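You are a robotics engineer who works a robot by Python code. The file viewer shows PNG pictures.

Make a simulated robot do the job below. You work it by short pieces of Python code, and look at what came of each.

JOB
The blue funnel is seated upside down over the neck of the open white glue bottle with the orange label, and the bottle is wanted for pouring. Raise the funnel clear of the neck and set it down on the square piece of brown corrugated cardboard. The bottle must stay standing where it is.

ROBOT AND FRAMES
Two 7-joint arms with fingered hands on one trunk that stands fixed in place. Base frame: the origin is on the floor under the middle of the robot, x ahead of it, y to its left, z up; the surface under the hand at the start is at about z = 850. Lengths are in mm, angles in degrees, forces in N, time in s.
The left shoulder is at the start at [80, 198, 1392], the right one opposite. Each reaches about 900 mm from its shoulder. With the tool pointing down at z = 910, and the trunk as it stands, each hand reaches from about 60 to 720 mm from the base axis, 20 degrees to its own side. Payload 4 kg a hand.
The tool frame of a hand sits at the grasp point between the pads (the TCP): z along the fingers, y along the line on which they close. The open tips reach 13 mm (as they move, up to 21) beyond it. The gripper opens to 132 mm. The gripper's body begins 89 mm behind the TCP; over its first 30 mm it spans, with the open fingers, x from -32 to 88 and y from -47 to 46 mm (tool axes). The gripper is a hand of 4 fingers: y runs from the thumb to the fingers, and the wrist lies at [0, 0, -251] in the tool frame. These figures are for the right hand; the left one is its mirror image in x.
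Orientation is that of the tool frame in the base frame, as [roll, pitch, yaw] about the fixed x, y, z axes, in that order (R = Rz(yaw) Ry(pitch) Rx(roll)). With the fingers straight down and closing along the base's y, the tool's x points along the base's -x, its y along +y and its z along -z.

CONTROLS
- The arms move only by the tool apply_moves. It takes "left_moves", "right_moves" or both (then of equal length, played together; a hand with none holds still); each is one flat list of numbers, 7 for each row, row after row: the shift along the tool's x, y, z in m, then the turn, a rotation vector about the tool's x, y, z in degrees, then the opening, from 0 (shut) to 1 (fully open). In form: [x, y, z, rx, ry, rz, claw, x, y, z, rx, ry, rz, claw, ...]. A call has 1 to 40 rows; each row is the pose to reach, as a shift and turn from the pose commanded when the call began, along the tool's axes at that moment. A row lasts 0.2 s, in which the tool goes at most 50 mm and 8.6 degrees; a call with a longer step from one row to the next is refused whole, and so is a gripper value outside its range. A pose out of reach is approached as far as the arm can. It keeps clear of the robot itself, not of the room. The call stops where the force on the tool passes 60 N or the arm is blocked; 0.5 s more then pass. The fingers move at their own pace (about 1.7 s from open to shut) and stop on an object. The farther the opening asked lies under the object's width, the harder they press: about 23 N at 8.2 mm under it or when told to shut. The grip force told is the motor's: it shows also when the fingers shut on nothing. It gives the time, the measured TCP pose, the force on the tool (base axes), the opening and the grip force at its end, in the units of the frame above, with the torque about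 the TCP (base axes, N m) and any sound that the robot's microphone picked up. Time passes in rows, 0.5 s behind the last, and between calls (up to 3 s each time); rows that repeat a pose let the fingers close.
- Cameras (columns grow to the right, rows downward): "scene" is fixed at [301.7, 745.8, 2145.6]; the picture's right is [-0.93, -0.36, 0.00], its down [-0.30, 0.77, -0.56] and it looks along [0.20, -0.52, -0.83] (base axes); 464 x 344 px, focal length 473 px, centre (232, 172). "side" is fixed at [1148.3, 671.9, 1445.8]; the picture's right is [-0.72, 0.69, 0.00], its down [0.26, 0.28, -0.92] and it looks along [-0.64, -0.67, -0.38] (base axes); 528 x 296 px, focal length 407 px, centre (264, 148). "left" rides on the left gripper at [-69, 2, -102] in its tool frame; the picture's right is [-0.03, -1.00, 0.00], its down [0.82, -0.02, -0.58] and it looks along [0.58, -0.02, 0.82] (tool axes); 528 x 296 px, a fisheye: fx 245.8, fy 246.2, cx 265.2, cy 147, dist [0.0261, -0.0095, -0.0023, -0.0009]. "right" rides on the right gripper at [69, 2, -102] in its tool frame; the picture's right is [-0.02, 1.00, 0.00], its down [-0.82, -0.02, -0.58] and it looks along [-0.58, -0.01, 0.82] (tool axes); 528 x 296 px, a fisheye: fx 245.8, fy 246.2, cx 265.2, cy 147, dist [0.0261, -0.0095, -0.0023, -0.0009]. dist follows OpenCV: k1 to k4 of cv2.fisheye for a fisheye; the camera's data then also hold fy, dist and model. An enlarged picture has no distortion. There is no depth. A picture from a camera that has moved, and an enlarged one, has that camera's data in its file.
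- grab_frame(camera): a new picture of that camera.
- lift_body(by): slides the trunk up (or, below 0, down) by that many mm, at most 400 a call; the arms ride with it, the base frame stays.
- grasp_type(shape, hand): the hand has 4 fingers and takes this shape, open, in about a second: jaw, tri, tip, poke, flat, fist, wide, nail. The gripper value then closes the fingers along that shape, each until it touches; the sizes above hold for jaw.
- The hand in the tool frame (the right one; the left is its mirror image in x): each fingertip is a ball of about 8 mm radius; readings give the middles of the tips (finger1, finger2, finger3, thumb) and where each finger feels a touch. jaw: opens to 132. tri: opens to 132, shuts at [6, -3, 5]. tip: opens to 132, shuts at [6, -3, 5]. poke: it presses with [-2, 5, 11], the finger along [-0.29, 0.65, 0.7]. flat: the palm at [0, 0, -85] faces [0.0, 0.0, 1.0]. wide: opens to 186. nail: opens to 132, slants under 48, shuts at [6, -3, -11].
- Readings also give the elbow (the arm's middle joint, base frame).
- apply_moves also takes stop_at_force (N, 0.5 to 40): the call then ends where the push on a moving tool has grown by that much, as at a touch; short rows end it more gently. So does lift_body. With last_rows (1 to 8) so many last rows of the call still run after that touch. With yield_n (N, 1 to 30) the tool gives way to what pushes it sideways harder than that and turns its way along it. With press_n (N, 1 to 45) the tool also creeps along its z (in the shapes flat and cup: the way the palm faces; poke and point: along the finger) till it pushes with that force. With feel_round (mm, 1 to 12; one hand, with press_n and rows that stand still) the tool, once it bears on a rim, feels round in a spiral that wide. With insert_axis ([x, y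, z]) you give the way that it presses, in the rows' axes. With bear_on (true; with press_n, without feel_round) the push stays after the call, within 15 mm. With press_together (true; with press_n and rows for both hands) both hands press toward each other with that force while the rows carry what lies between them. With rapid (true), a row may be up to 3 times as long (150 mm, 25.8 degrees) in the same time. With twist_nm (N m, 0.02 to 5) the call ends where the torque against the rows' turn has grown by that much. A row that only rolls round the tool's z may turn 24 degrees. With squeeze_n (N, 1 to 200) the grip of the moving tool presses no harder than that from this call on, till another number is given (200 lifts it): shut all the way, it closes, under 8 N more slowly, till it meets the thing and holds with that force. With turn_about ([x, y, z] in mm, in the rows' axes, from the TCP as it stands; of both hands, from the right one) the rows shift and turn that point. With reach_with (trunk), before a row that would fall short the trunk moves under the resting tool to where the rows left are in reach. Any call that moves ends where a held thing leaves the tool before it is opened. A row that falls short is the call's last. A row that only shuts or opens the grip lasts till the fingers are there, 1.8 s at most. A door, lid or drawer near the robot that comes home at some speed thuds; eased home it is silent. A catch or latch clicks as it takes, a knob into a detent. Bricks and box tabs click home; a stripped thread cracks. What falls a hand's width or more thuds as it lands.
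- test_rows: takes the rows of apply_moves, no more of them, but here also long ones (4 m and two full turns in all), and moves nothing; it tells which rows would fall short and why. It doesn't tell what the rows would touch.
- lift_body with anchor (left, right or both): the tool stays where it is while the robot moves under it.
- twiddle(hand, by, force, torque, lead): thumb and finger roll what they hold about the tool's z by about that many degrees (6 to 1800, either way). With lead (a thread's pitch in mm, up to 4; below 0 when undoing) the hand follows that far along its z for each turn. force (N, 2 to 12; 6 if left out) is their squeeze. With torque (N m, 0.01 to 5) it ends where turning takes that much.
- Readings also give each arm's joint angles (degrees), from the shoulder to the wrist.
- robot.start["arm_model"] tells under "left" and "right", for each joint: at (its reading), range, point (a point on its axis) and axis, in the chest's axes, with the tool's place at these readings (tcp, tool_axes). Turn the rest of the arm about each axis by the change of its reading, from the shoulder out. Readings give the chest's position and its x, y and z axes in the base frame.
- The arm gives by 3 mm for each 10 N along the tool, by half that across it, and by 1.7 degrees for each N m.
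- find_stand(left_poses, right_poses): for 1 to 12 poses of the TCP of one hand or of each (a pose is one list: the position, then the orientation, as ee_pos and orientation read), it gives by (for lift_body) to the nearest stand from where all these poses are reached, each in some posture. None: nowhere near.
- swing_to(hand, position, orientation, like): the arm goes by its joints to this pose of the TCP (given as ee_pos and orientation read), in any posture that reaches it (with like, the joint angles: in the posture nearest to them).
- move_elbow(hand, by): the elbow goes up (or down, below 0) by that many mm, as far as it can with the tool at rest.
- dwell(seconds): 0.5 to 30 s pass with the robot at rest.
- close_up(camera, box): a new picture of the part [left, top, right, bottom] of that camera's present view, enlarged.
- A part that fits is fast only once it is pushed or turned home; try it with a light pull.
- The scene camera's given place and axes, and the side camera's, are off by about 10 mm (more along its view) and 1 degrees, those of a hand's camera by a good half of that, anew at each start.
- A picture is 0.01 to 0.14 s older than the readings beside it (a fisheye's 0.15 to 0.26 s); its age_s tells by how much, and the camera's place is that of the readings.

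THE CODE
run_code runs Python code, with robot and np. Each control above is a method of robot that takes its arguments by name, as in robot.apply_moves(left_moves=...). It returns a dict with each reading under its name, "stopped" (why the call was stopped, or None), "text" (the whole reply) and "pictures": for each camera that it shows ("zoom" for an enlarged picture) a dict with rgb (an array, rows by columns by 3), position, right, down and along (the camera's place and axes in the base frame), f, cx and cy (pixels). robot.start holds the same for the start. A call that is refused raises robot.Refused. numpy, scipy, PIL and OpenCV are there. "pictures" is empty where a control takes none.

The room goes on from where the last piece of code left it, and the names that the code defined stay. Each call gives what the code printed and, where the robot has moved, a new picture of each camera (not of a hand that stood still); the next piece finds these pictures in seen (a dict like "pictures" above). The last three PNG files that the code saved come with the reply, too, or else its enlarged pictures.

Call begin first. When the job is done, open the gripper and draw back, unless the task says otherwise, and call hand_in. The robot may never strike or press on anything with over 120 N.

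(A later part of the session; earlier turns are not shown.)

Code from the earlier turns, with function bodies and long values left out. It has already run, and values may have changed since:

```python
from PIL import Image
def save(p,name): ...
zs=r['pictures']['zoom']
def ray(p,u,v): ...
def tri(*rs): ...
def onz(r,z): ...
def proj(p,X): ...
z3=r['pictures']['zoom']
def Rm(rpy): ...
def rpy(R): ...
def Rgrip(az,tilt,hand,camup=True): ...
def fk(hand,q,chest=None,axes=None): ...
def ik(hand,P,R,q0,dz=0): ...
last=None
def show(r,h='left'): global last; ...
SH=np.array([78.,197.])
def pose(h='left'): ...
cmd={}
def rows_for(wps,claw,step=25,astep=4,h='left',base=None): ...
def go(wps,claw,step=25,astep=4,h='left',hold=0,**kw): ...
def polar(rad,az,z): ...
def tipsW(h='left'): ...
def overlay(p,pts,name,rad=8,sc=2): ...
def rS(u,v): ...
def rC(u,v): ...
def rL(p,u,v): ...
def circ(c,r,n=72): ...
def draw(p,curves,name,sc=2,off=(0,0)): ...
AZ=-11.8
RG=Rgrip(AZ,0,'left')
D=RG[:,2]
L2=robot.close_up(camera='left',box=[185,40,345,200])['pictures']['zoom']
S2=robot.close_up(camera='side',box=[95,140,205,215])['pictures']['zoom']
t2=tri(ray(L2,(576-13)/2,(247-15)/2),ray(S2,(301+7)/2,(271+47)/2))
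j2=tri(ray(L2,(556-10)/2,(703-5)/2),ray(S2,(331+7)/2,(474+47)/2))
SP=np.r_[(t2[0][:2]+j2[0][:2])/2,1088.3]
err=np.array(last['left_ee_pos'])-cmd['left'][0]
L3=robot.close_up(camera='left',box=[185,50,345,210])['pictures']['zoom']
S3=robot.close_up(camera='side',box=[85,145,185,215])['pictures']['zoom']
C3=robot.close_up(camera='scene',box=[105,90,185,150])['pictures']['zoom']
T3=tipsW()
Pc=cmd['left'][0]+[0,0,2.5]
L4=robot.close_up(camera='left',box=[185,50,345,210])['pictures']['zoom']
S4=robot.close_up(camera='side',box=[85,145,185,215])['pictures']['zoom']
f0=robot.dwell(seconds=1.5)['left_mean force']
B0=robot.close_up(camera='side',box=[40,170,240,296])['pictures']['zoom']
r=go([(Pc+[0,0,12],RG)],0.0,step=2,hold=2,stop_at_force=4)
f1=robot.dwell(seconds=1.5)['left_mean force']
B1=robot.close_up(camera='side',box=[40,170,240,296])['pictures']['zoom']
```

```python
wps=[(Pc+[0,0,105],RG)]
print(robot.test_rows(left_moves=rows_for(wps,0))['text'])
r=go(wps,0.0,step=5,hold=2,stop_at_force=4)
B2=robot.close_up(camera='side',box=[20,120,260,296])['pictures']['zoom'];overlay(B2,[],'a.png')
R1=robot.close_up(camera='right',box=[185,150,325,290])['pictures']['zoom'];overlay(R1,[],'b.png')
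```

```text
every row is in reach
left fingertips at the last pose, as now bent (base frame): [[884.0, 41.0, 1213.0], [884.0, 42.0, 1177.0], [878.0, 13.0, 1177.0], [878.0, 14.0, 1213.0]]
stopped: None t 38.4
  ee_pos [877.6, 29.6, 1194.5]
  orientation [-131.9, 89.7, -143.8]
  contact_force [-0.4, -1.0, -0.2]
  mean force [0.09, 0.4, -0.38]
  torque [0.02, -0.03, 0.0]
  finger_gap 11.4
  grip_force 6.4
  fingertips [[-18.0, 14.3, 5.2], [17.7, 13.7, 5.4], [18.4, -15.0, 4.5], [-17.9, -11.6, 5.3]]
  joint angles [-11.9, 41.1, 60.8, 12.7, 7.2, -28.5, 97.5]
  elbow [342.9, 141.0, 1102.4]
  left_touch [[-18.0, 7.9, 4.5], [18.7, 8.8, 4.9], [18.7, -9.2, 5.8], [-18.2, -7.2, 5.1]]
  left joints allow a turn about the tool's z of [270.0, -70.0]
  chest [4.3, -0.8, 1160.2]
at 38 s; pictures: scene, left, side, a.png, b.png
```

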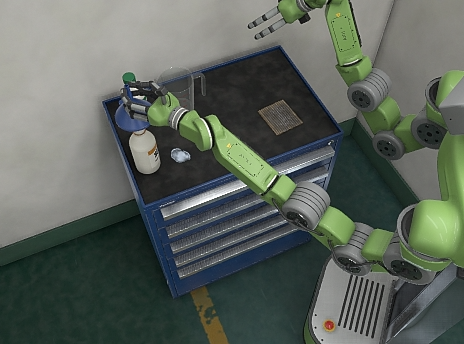

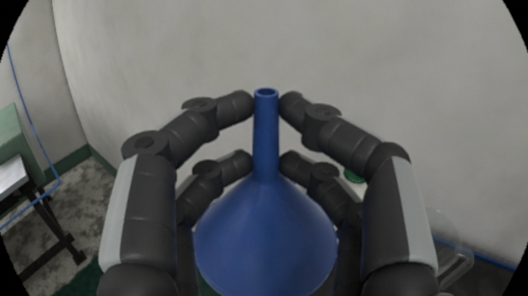

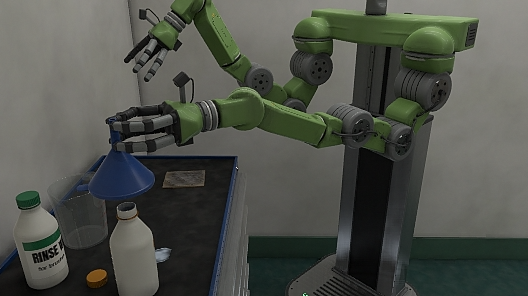

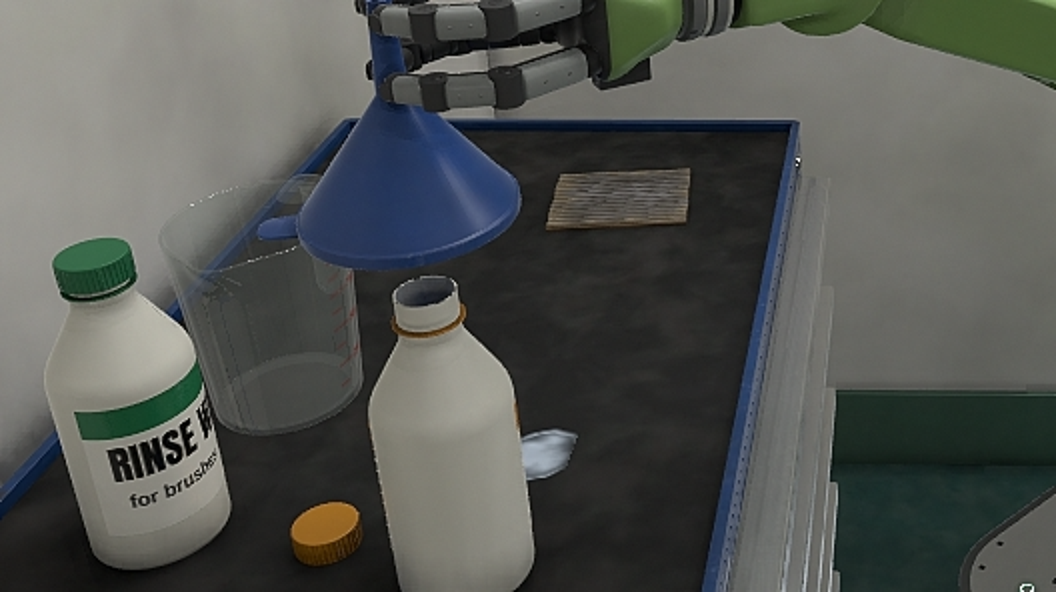

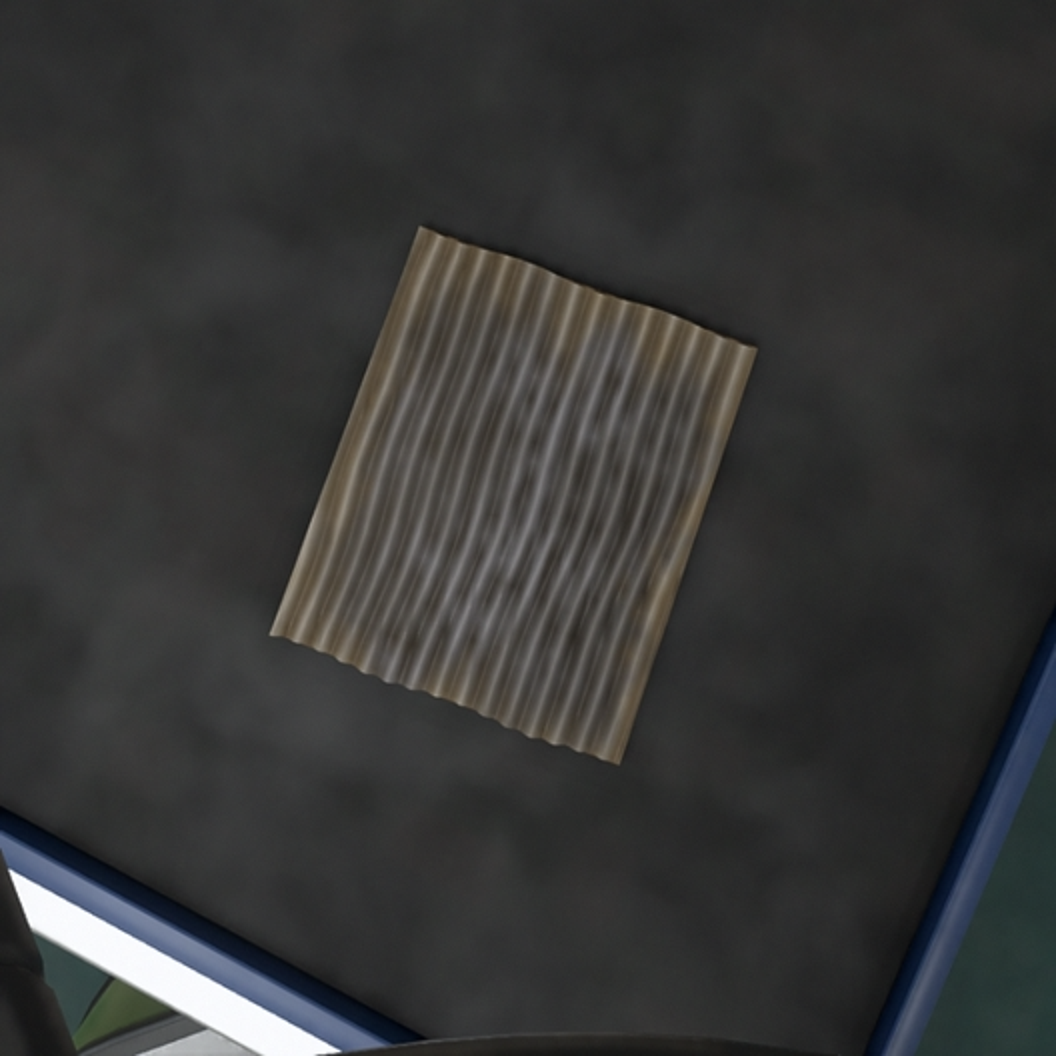

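```python
cA=[(420,227),(757,348),(620,765),(270,634)]
cB=[(251,399),(93,275),(241,43),(409,205)]
for a,b in zip(cA,cB):
    print(onz(ray(R1,a[0]/2,a[1]/2),854),onz(ray(z3,*b),854),tri(ray(R1,a[0]/2,a[1]/2),ray(z3,*b))[0])
CA=np.mean([onz(ray(R1,a[0]/2,a[1]/2),854) for a in cA],0);CB=np.mean([onz(ray(z3,*b),854) for b in cB],0);print(CA,CB)
CC=(CA+CB)/2
az2=np.degrees(np.arctan2(CC[1]-SH[1],CC[0]-SH[0]));rad2=np.linalg.norm(CC[:2]-SH)-5;print(az2,rad2)
wps=[(polar(705,AZ,1194),RG)]+[(polar(rd,a,z),Rgrip(a,0,'left')) for rd,a,z in [(695,-19,1160),(690,-26,1100),(690,-33,1045),(690,-41,1015),(rad2,az2,1005)]]
rows=rows_for(wps,0,step=16);print(len(rows)/7);print(robot.test_rows(left_moves=rows)['text'])
```

```text
[ 624.  -314.6  854. ] [ 623.9 -316.6  854. ] [ 623.7 -315.8  855.6]
[ 558.6 -396.7  854. ] [ 556.8 -398.5  854. ] [ 557.9 -398.   850.1]
[ 464.1 -321.5  854. ] [ 462.  -322.7  854. ] [ 462.1 -321.6  847.7]
[ 529.2 -238.7  854. ] [ 528.3 -240.   854. ] [ 528.7 -238.8  851.8]
[ 544.  -317.9  854. ] [ 542.7 -319.5  854. ]
-47.935690538961516 689.5952112707722
40.0
every row is in reach
left fingertips at the last pose, as now bent (base frame): [[554.0, -309.0, 1023.0], [554.0, -309.0, 987.0], [532.0, -329.0, 987.0], [534.0, -327.0, 1023.0]]
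at 38 s; pictures: scene, side
```

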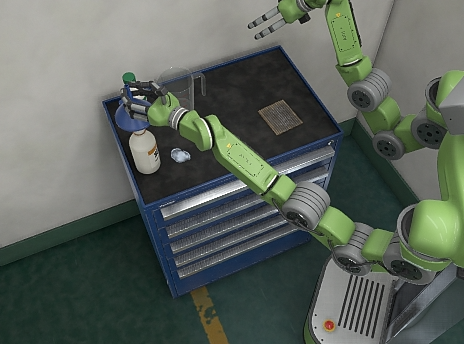

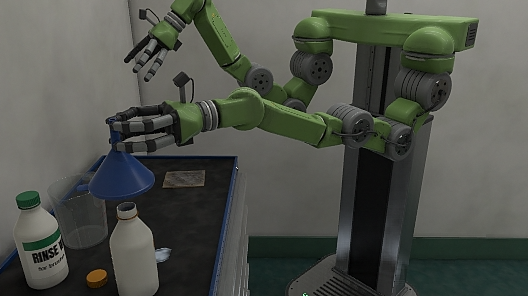

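```python
r=go(wps[:3],0.0,step=14,hold=1)
if r['stopped'] is None and 'left_touch' in r:
    r=go(wps[3:],0.0,step=12,hold=2)
R2=robot.close_up(camera='right',box=[175,150,335,296])['pictures']['zoom'];overlay(R2,[],'a.png')
S5=robot.close_up(camera='side',box=[140,110,270,200])['pictures']['zoom'];overlay(S5,[],'b.png')
```

```text
stopped: None t 43.4
  ee_pos [698.9, -105.7, 1097.1]
  orientation [175.3, 89.7, 149.7]
  contact_force [0.8, 0.4, -1.0]
  torque [0.0, -0.06, -0.03]
  finger_gap 11.4
  grip_force 7.2
  fingertips [[-18.0, 14.3, 5.2], [17.7, 13.7, 5.4], [18.4, -15.0, 4.5], [-17.9, -11.6, 5.3]]
  joint angles [-26.5, -9.6, 90.0, 34.8, 5.8, -29.4, 98.9]
  elbow [206.4, 135.0, 1002.0]
  left_touch [[-18.6, 7.8, 5.0], [18.8, 8.1, 4.7], [18.3, -9.4, 4.6], [-18.2, -6.1, 4.7]]
  left joints allow a turn about the tool's z of [270.0, -70.0]
  chest [3.4, -1.4, 1159.8]
stopped: None t 49.2
  ee_pos [539.7, -315.0, 1004.3]
  orientation [-66.9, 89.8, -115.0]
  contact_force [-0.1, -0.4, 0.1]
  mean force [-0.4, 0.1, -0.64]
  torque [-0.01, 0.01, 0.01]
  finger_gap 11.3
  grip_force 7.1
  fingertips [[-18.0, 14.3, 5.2], [18.4, 15.6, 4.5], [18.4, -15.0, 4.5], [-17.9, -11.6, 5.3]]
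  joint angles [-48.2, -13.4, 81.5, 35.8, 3.3, -15.7, 94.7]
  elbow [165.4, 101.8, 965.9]
  left_touch [[-18.1, 8.5, 5.1], [19.8, 8.6, 4.7], [18.9, -8.2, 5.3], [-17.5, -7.3, 4.6]]
  left joints allow a turn about the tool's z of [270.0, -80.0]
  chest [3.0, -1.6, 1159.8]
at 49 s; pictures: scene, left, side, a.png, b.png
```

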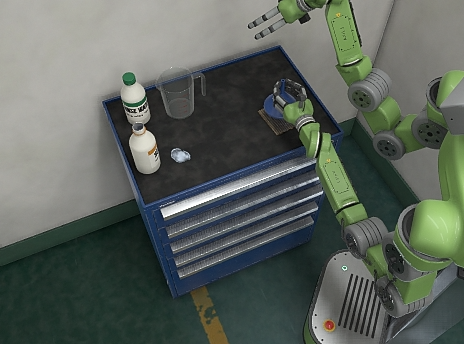

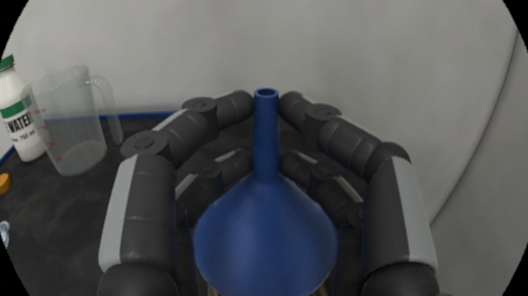

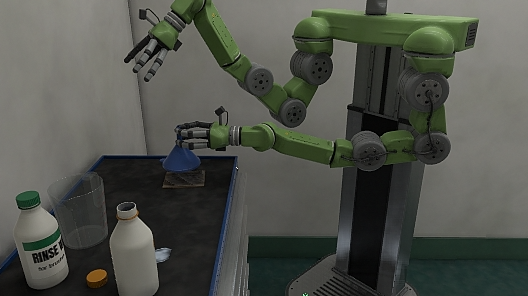

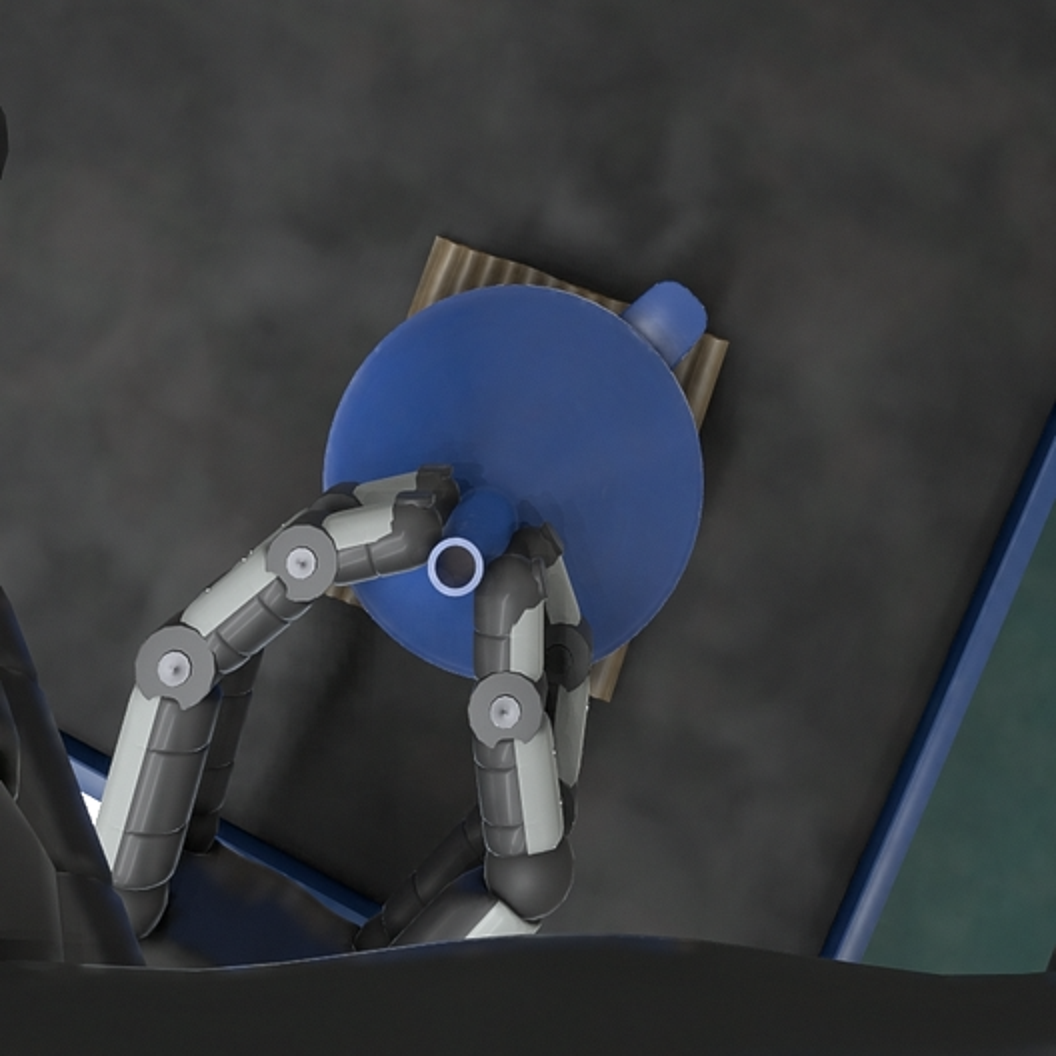

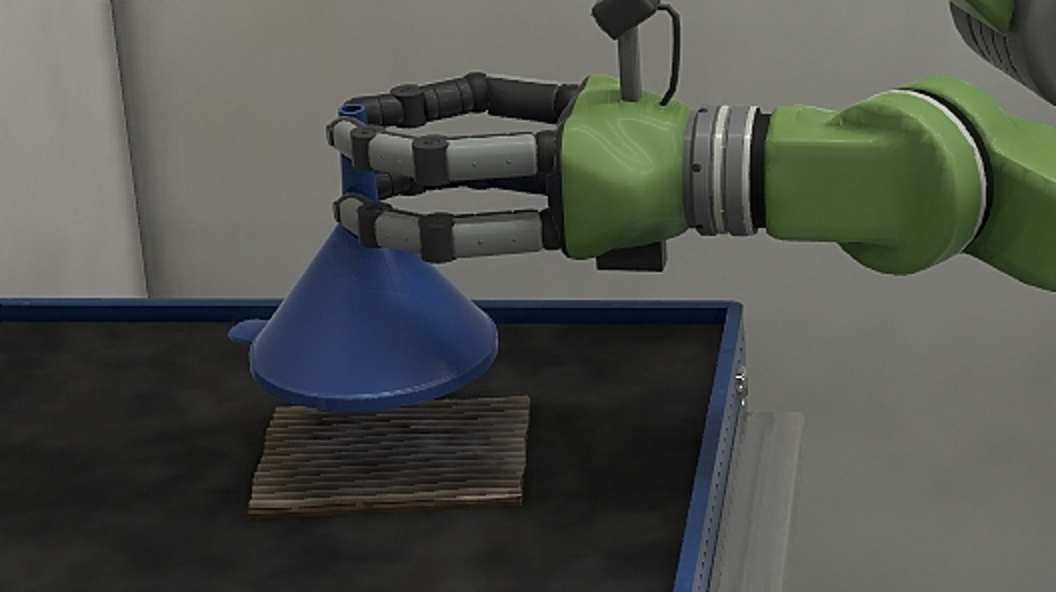

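```python
rimc=onz(ray(R2,513/2,483/2),912);print('rim centre',rimc,'spout top',onz(ray(R2,455/2,566/2),1030))
cc=[onz(ray(R2,u/2,v/2),854) for u,v in [(437,236),(729,341),(610,703)]];print(cc,(cc[0]+cc[2])/2)
d=((cc[0]+cc[2])/2-rimc)[:2];print(d)
R2G=Rgrip(az2,0,'left')
P2=cmd['left'][0].copy();P2[:2]+=np.clip(d,-6,6);P2[2]=962
print(robot.test_rows(left_moves=rows_for([(P2-[0,0,20],R2G)],0))['text'])
r=go([(P2,R2G)],0.0,step=5,hold=2,stop_at_force=3)
R3=robot.close_up(camera='right',box=[195,160,315,280])['pictures']['zoom'];overlay(R3,[],'a.png')
S6=robot.close_up(camera='side',box=[140,125,240,200])['pictures']['zoom'];overlay(S6,[],'b.png')
```

```text
rim centre [ 546.2 -320.8  912. ] spout top [ 548.9 -319.6 1030. ]
[array([ 624.4, -314.4,  854. ]), array([ 558.9, -396.6,  854. ]), array([ 464.1, -321.2,  854. ])] [ 544.2 -317.8  854. ]
[-1.9  3. ]
every row is in reach
left fingertips at the last pose, as now bent (base frame): [[552.0, -306.0, 960.0], [553.0, -306.0, 924.0], [530.0, -326.0, 924.0], [533.0, -324.0, 960.0]]
stopped: None t 51.6
  ee_pos [538.3, -311.3, 961.1]
  orientation [-65.4, 89.8, -113.5]
  contact_force [-0.5, -0.3, 0.3]
  mean force [-0.28, -0.2, -0.27]
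  torque [-0.03, -0.01, 0.0]
  finger_gap 11.2
  grip_force 7.2
  fingertips [[-18.0, 14.3, 5.2], [18.4, 15.6, 4.5], [18.3, -13.3, 4.8], [-17.9, -11.6, 5.3]]
  joint angles [-48.1, -14.3, 77.2, 35.7, 2.5, -9.6, 92.4]
  elbow [165.5, 103.6, 952.2]
  left_touch [[-18.6, 7.6, 5.2], [19.7, 9.4, 4.6], [19.2, -9.3, 4.4], [-18.3, -7.1, 4.4]]
  left joints allow a turn about the tool's z of [260.0, -80.0]
  chest [3.0, -1.6, 1159.7]
at 52 s; pictures: scene, left, side, a.png, b.png
```

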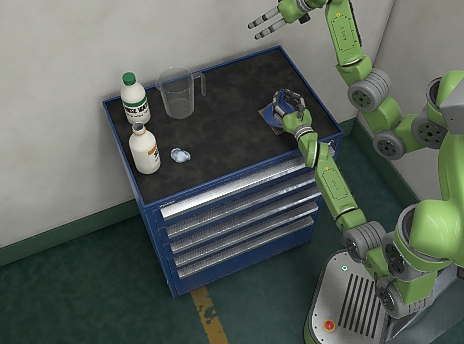

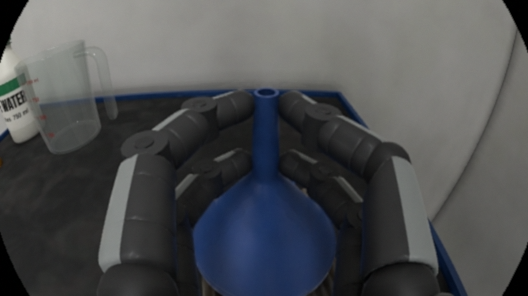

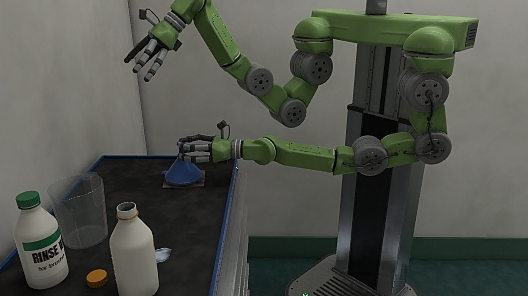

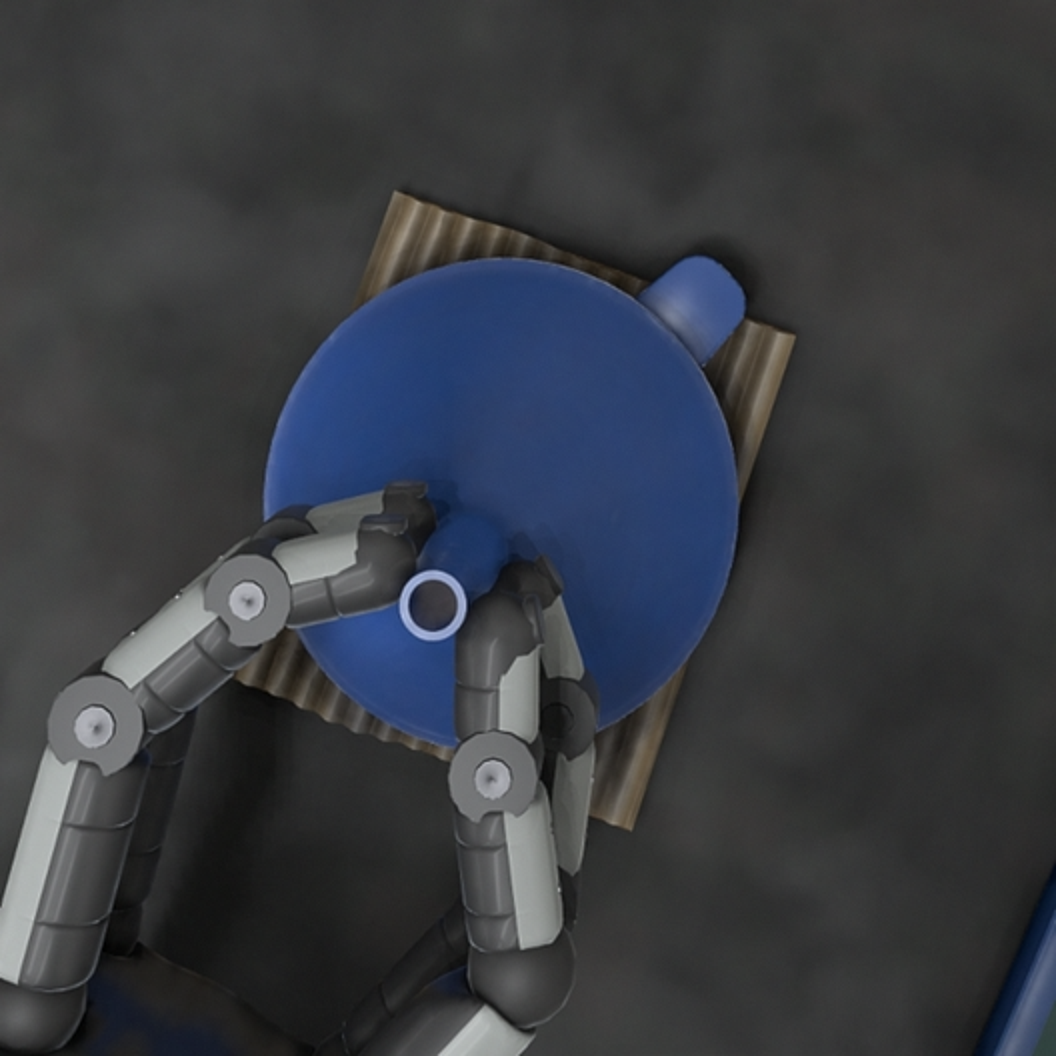

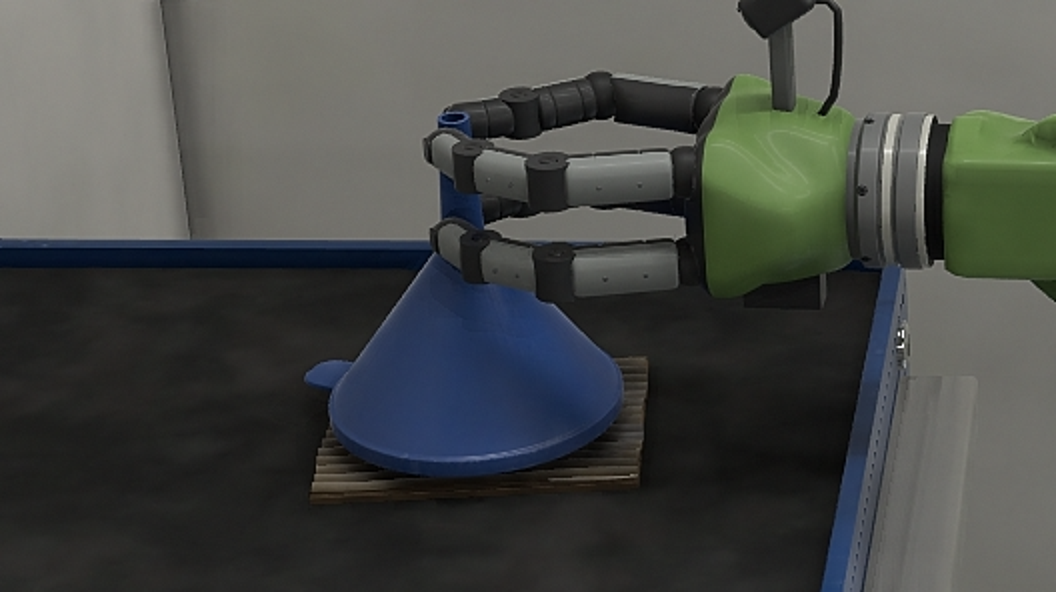

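```python
P3=cmd['left'][0]-[0,0,20]
r=go([(P3,R2G)],0.0,step=0.8,stop_at_force=2)
r=robot.dwell(seconds=1.0);show(r)
S7=robot.close_up(camera='side',box=[140,125,240,200])['pictures']['zoom'];overlay(S7,[],'b.png')
```

```text
stopped: stopped in row 12 (left hand): the force on the tool changed by as much as was asked; the commanded pose now lies on the row's line, as far along as the tool got t 54.4
  ee_pos [537.8, -312.0, 954.9]
  orientation [-63.4, 89.9, -111.4]
  contact_force [0.3, 0.6, 1.6]
  torque [0.02, -0.05, 0.0]
  finger_gap 10.9
  grip_force 6.8
  fingertips [[-17.9, 13.3, 5.4], [18.4, 15.6, 4.5], [18.3, -13.3, 4.8], [-18.2, -12.2, 4.4]]
  joint angles [-48.1, -14.1, 76.3, 35.5, 1.8, -8.6, 92.6]
  elbow [166.3, 105.2, 949.0]
  left_touch [[-18.1, 8.5, 4.2], [18.8, 8.6, 5.5], [19.3, -7.8, 5.0], [-18.3, -7.4, 5.4]]
  left joints allow a turn about the tool's z of [360.0, -240.0]
  stopped in row 12 (left hand) the force on the tool changed by as much as was asked; the commanded pose now lies on the row's line, as far along as the tool got
  chest [2.9, -1.6, 1159.7]
stopped: None t 55.4
  ee_pos [538.4, -312.7, 954.7]
  orientation [-63.8, 89.8, -111.9]
  contact_force [-0.2, -0.6, 0.3]
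  mean force [0.15, 0.21, 0.84]
  torque [0.04, 0.0, -0.05]
  finger_gap 10.9
  grip_force 6.8
  fingertips [[-17.9, 13.3, 5.4], [18.4, 15.6, 4.5], [18.3, -13.3, 4.8], [-18.2, -12.2, 4.4]]
  joint angles [-48.1, -13.9, 76.2, 35.4, 2.2, -8.6, 92.2]
  elbow [166.3, 105.2, 949.0]
  left_touch [[-17.5, 8.4, 4.8], [19.0, 9.3, 4.4], [18.9, -8.6, 5.1], [-19.5, -7.2, 5.8]]
  chest [2.0, -1.3, 1161.6]
at 55 s; pictures: scene, left, side, b.png
```

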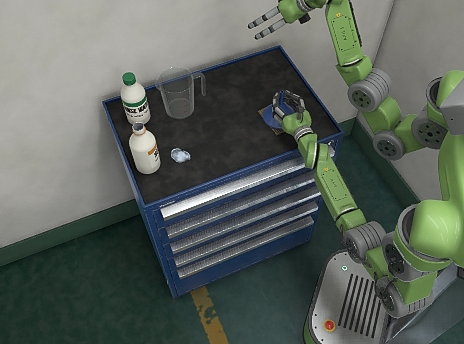

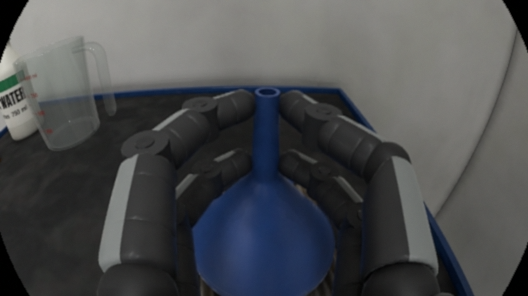

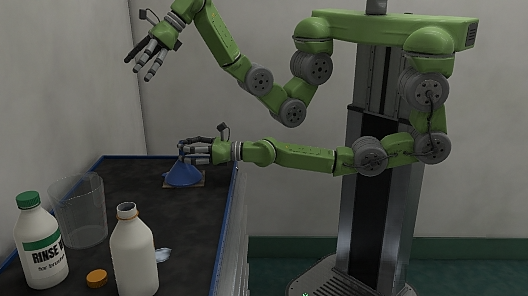

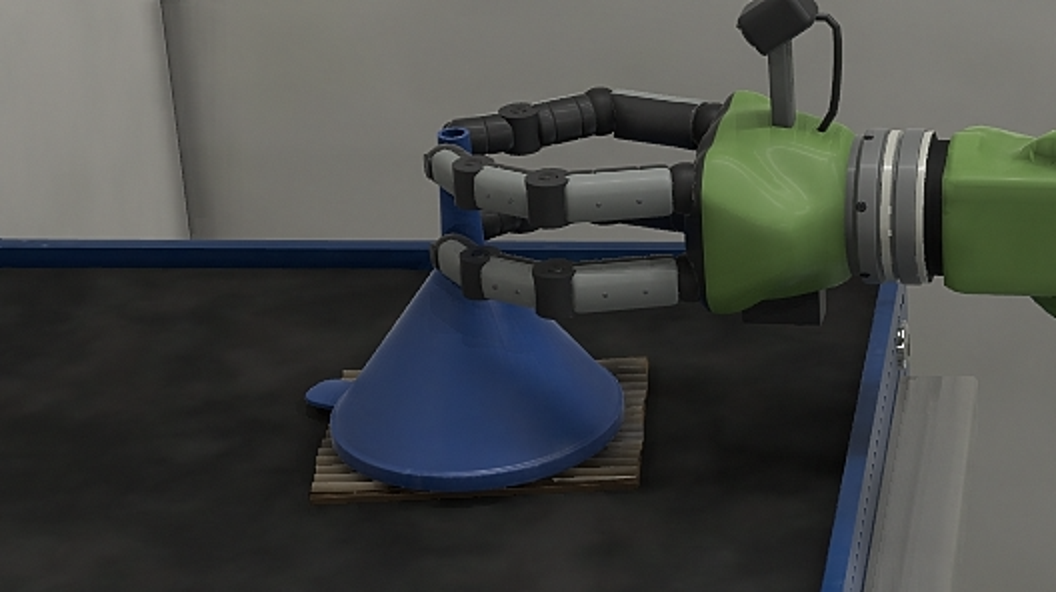

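```python
rows=[]
for c in (0.14,0.18,0.24,0.32,0.42,0.42): rows+=[0,0,0,0,0,0,c]
r=robot.apply_moves(left_moves=rows);show(r)
S8=robot.close_up(camera='side',box=[140,125,240,200])['pictures']['zoom'];overlay(S8,[],'b.png')
```

```text
stopped: None t 58.6
  ee_pos [538.5, -312.7, 954.6]
  orientation [-69.1, 89.8, -117.3]
  contact_force [-0.5, 0.1, 0.4]
  mean force [-0.04, -0.07, 0.05]
  torque [-0.05, 0.0, -0.03]
  finger_gap 54.4
  grip_force 0.1
  fingertips [[-17.5, 34.6, 5.3], [18.2, 34.9, 5.7], [17.5, -35.6, 6.2], [-17.7, -34.6, 5.0]]
  joint angles [-48.1, -14.0, 76.2, 35.4, 2.2, -8.6, 92.2]
  elbow [166.3, 105.2, 949.0]
  left joints allow a turn about the tool's z of [360.0, -240.0]
  chest [2.1, -1.3, 1161.5]
at 59 s; pictures: scene, left, side, b.png
```

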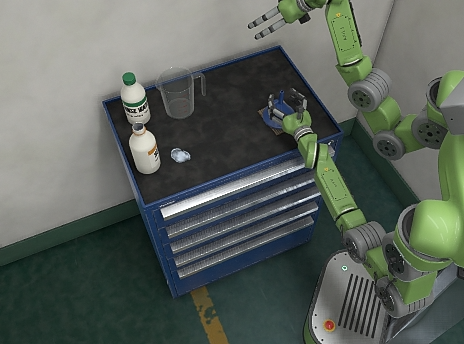

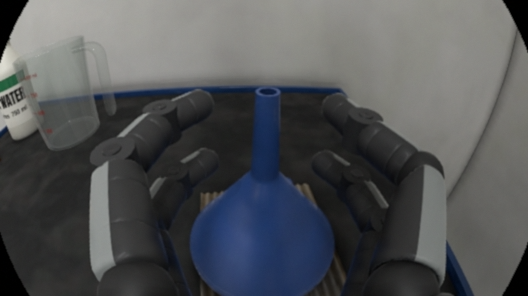

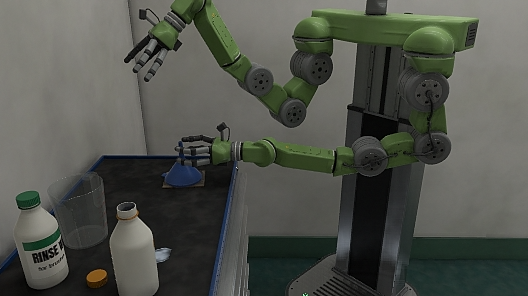

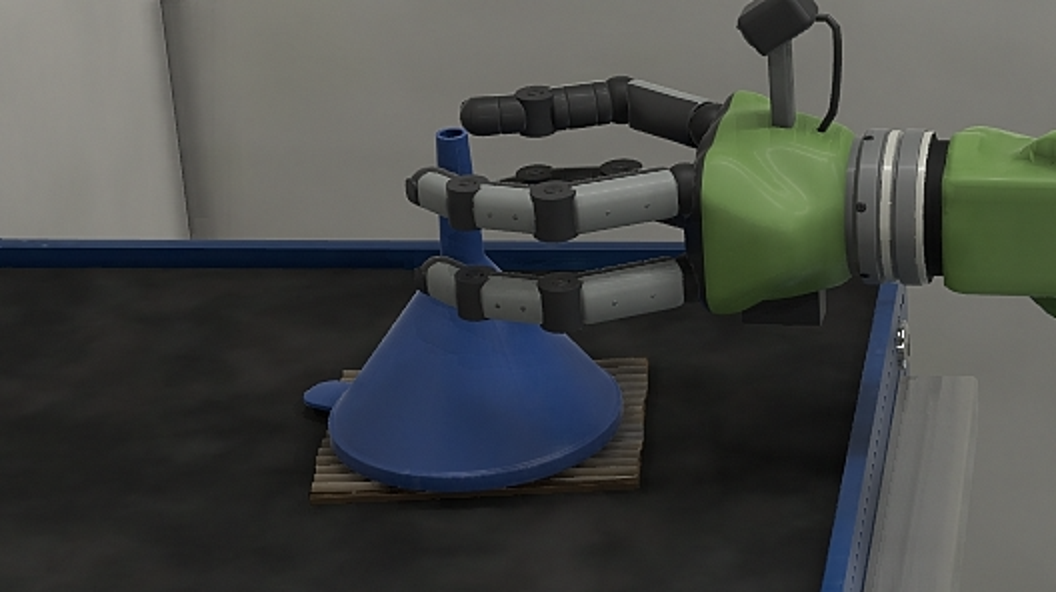

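```python
cmd.pop('left',None)
P,Rn=pose()
r=go([(P-R2G[:,2]*25+[0,0,25],R2G),(P-R2G[:,2]*60+[0,0,100],R2G)],0.42,step=10,hold=1)
if r['stopped'] is None:
    wps=[(polar(630,a,z),Rgrip(a,0,'left')) for a,z in [(-40,1075),(-30,1090),(-20,1100)]]
    print(robot.test_rows(left_moves=rows_for(wps,1.0))['text'])
    r=go(wps,1.0,step=20,hold=2)
r=robot.dwell(seconds=2)
overlay(robot.close_up(camera='right',box=[195,160,315,280])['pictures']['zoom'],[],'a.png')
overlay(robot.close_up(camera='side',box=[0,140,260,296])['pictures']['zoom'],[],'b.png')
ze=robot.close_up(camera='scene',box=[100,60,220,190])['pictures']['zoom']
Image.fromarray(np.hstack([zs['rgb'],ze['rgb']])).save('c.png')
```

```text
stopped: None t 61.6
  ee_pos [497.0, -268.2, 1054.9]
  orientation [89.6, 89.7, 42.0]
  contact_force [-0.1, -0.2, -0.3]
  torque [0.02, -0.01, 0.02]
  finger_gap 54.4
  grip_force 0.0
  fingertips [[-17.5, 34.6, 5.3], [18.2, 34.9, 5.7], [17.5, -35.6, 6.2], [-17.7, -34.6, 5.0]]
  joint angles [-48.7, -32.6, 95.2, 49.7, 3.8, -25.8, 98.7]
  elbow [129.1, 138.7, 976.2]
  left joints allow a turn about the tool's z of [270.0, -70.0]
  chest [1.8, -1.0, 1161.6]
every row is in reach
left fingertips at the last pose, as now bent (base frame): [[685.0, 14.0, 1120.0], [685.0, 14.0, 1084.0], [662.0, -52.0, 1084.0], [661.0, -52.0, 1120.0]]
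stopped: None t 65.6
  ee_pos [668.3, -15.3, 1103.6]
  orientation [109.2, 89.7, 89.4]
  contact_force [-0.8, 0.5, -0.5]
  mean force [0.25, 0.2, 0.09]
  torque [0.03, 0.02, 0.03]
  finger_gap 130.8
  grip_force 0.0
  fingertips [[-17.6, 74.8, 4.5], [17.9, 74.2, 4.9], [18.4, -73.5, 5.4], [-18.0, -73.6, 5.1]]
  joint angles [-19.9, -28.4, 96.4, 51.9, 8.7, -34.7, 98.7]
  elbow [161.6, 168.3, 984.1]
  left joints allow a turn about the tool's z of [270.0, -70.0]
  chest [2.2, 0.0, 1160.8]
at 68 s; pictures: scene, left, side, a.png, b.png, c.png
```

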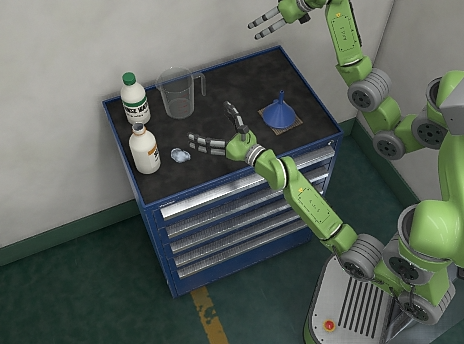

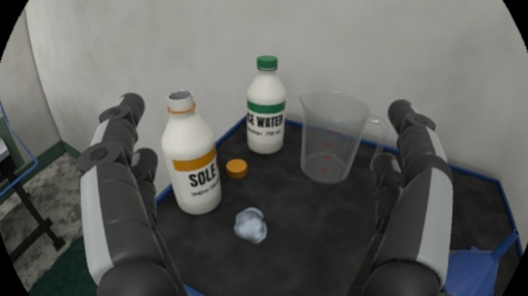

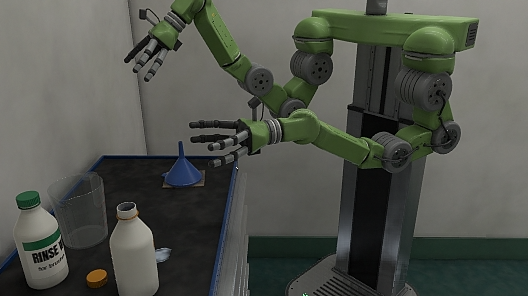

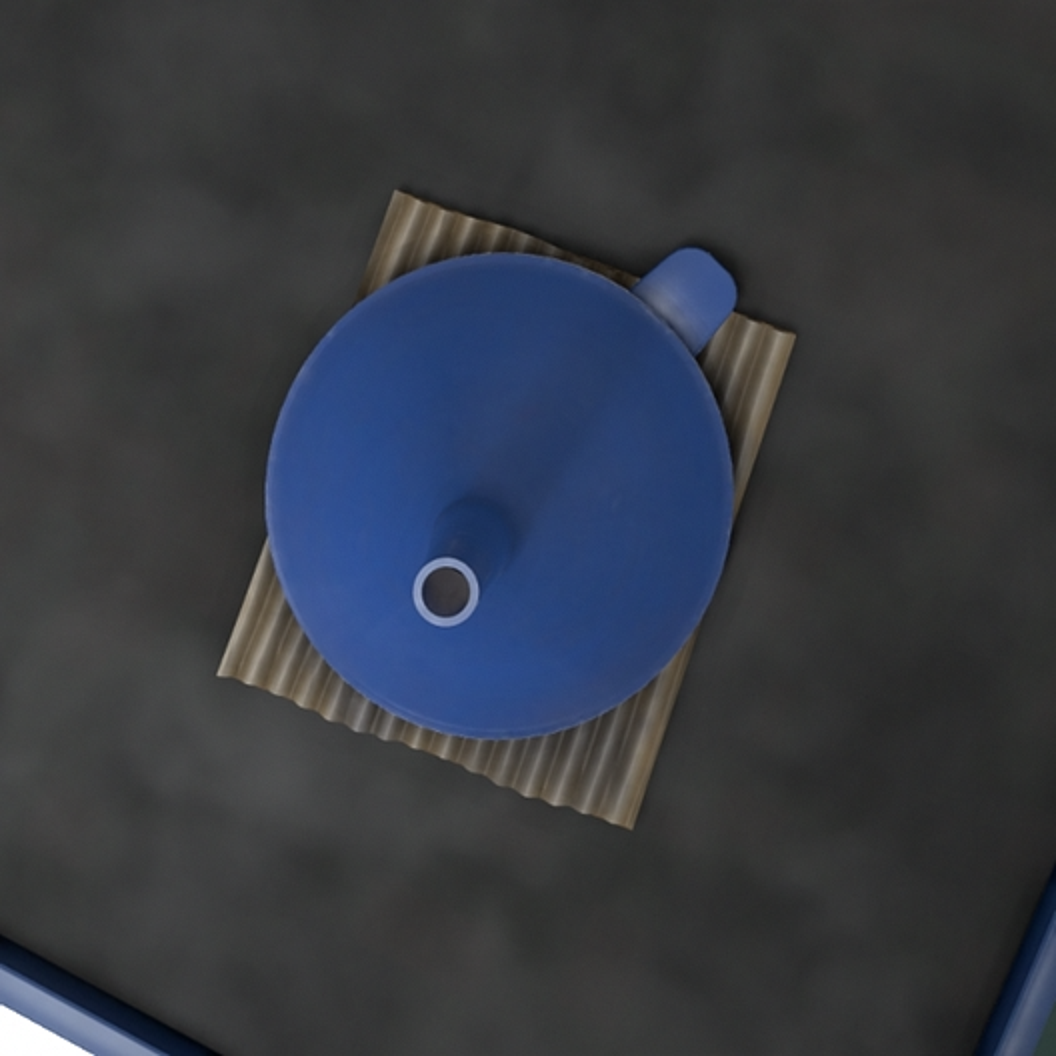

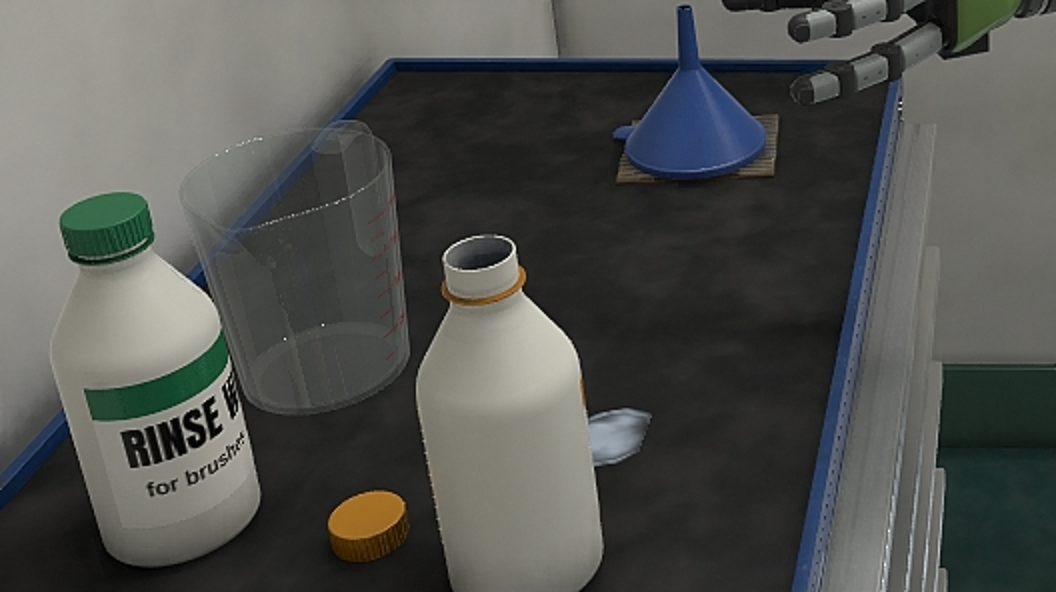

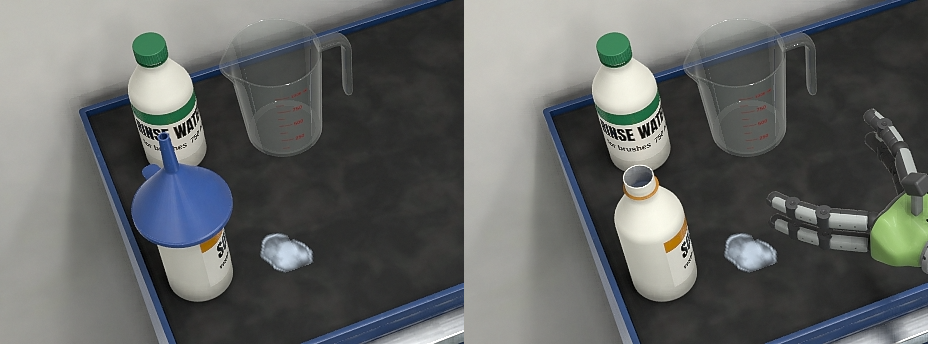

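Request:
hand_in()

```text
Handed in.
```

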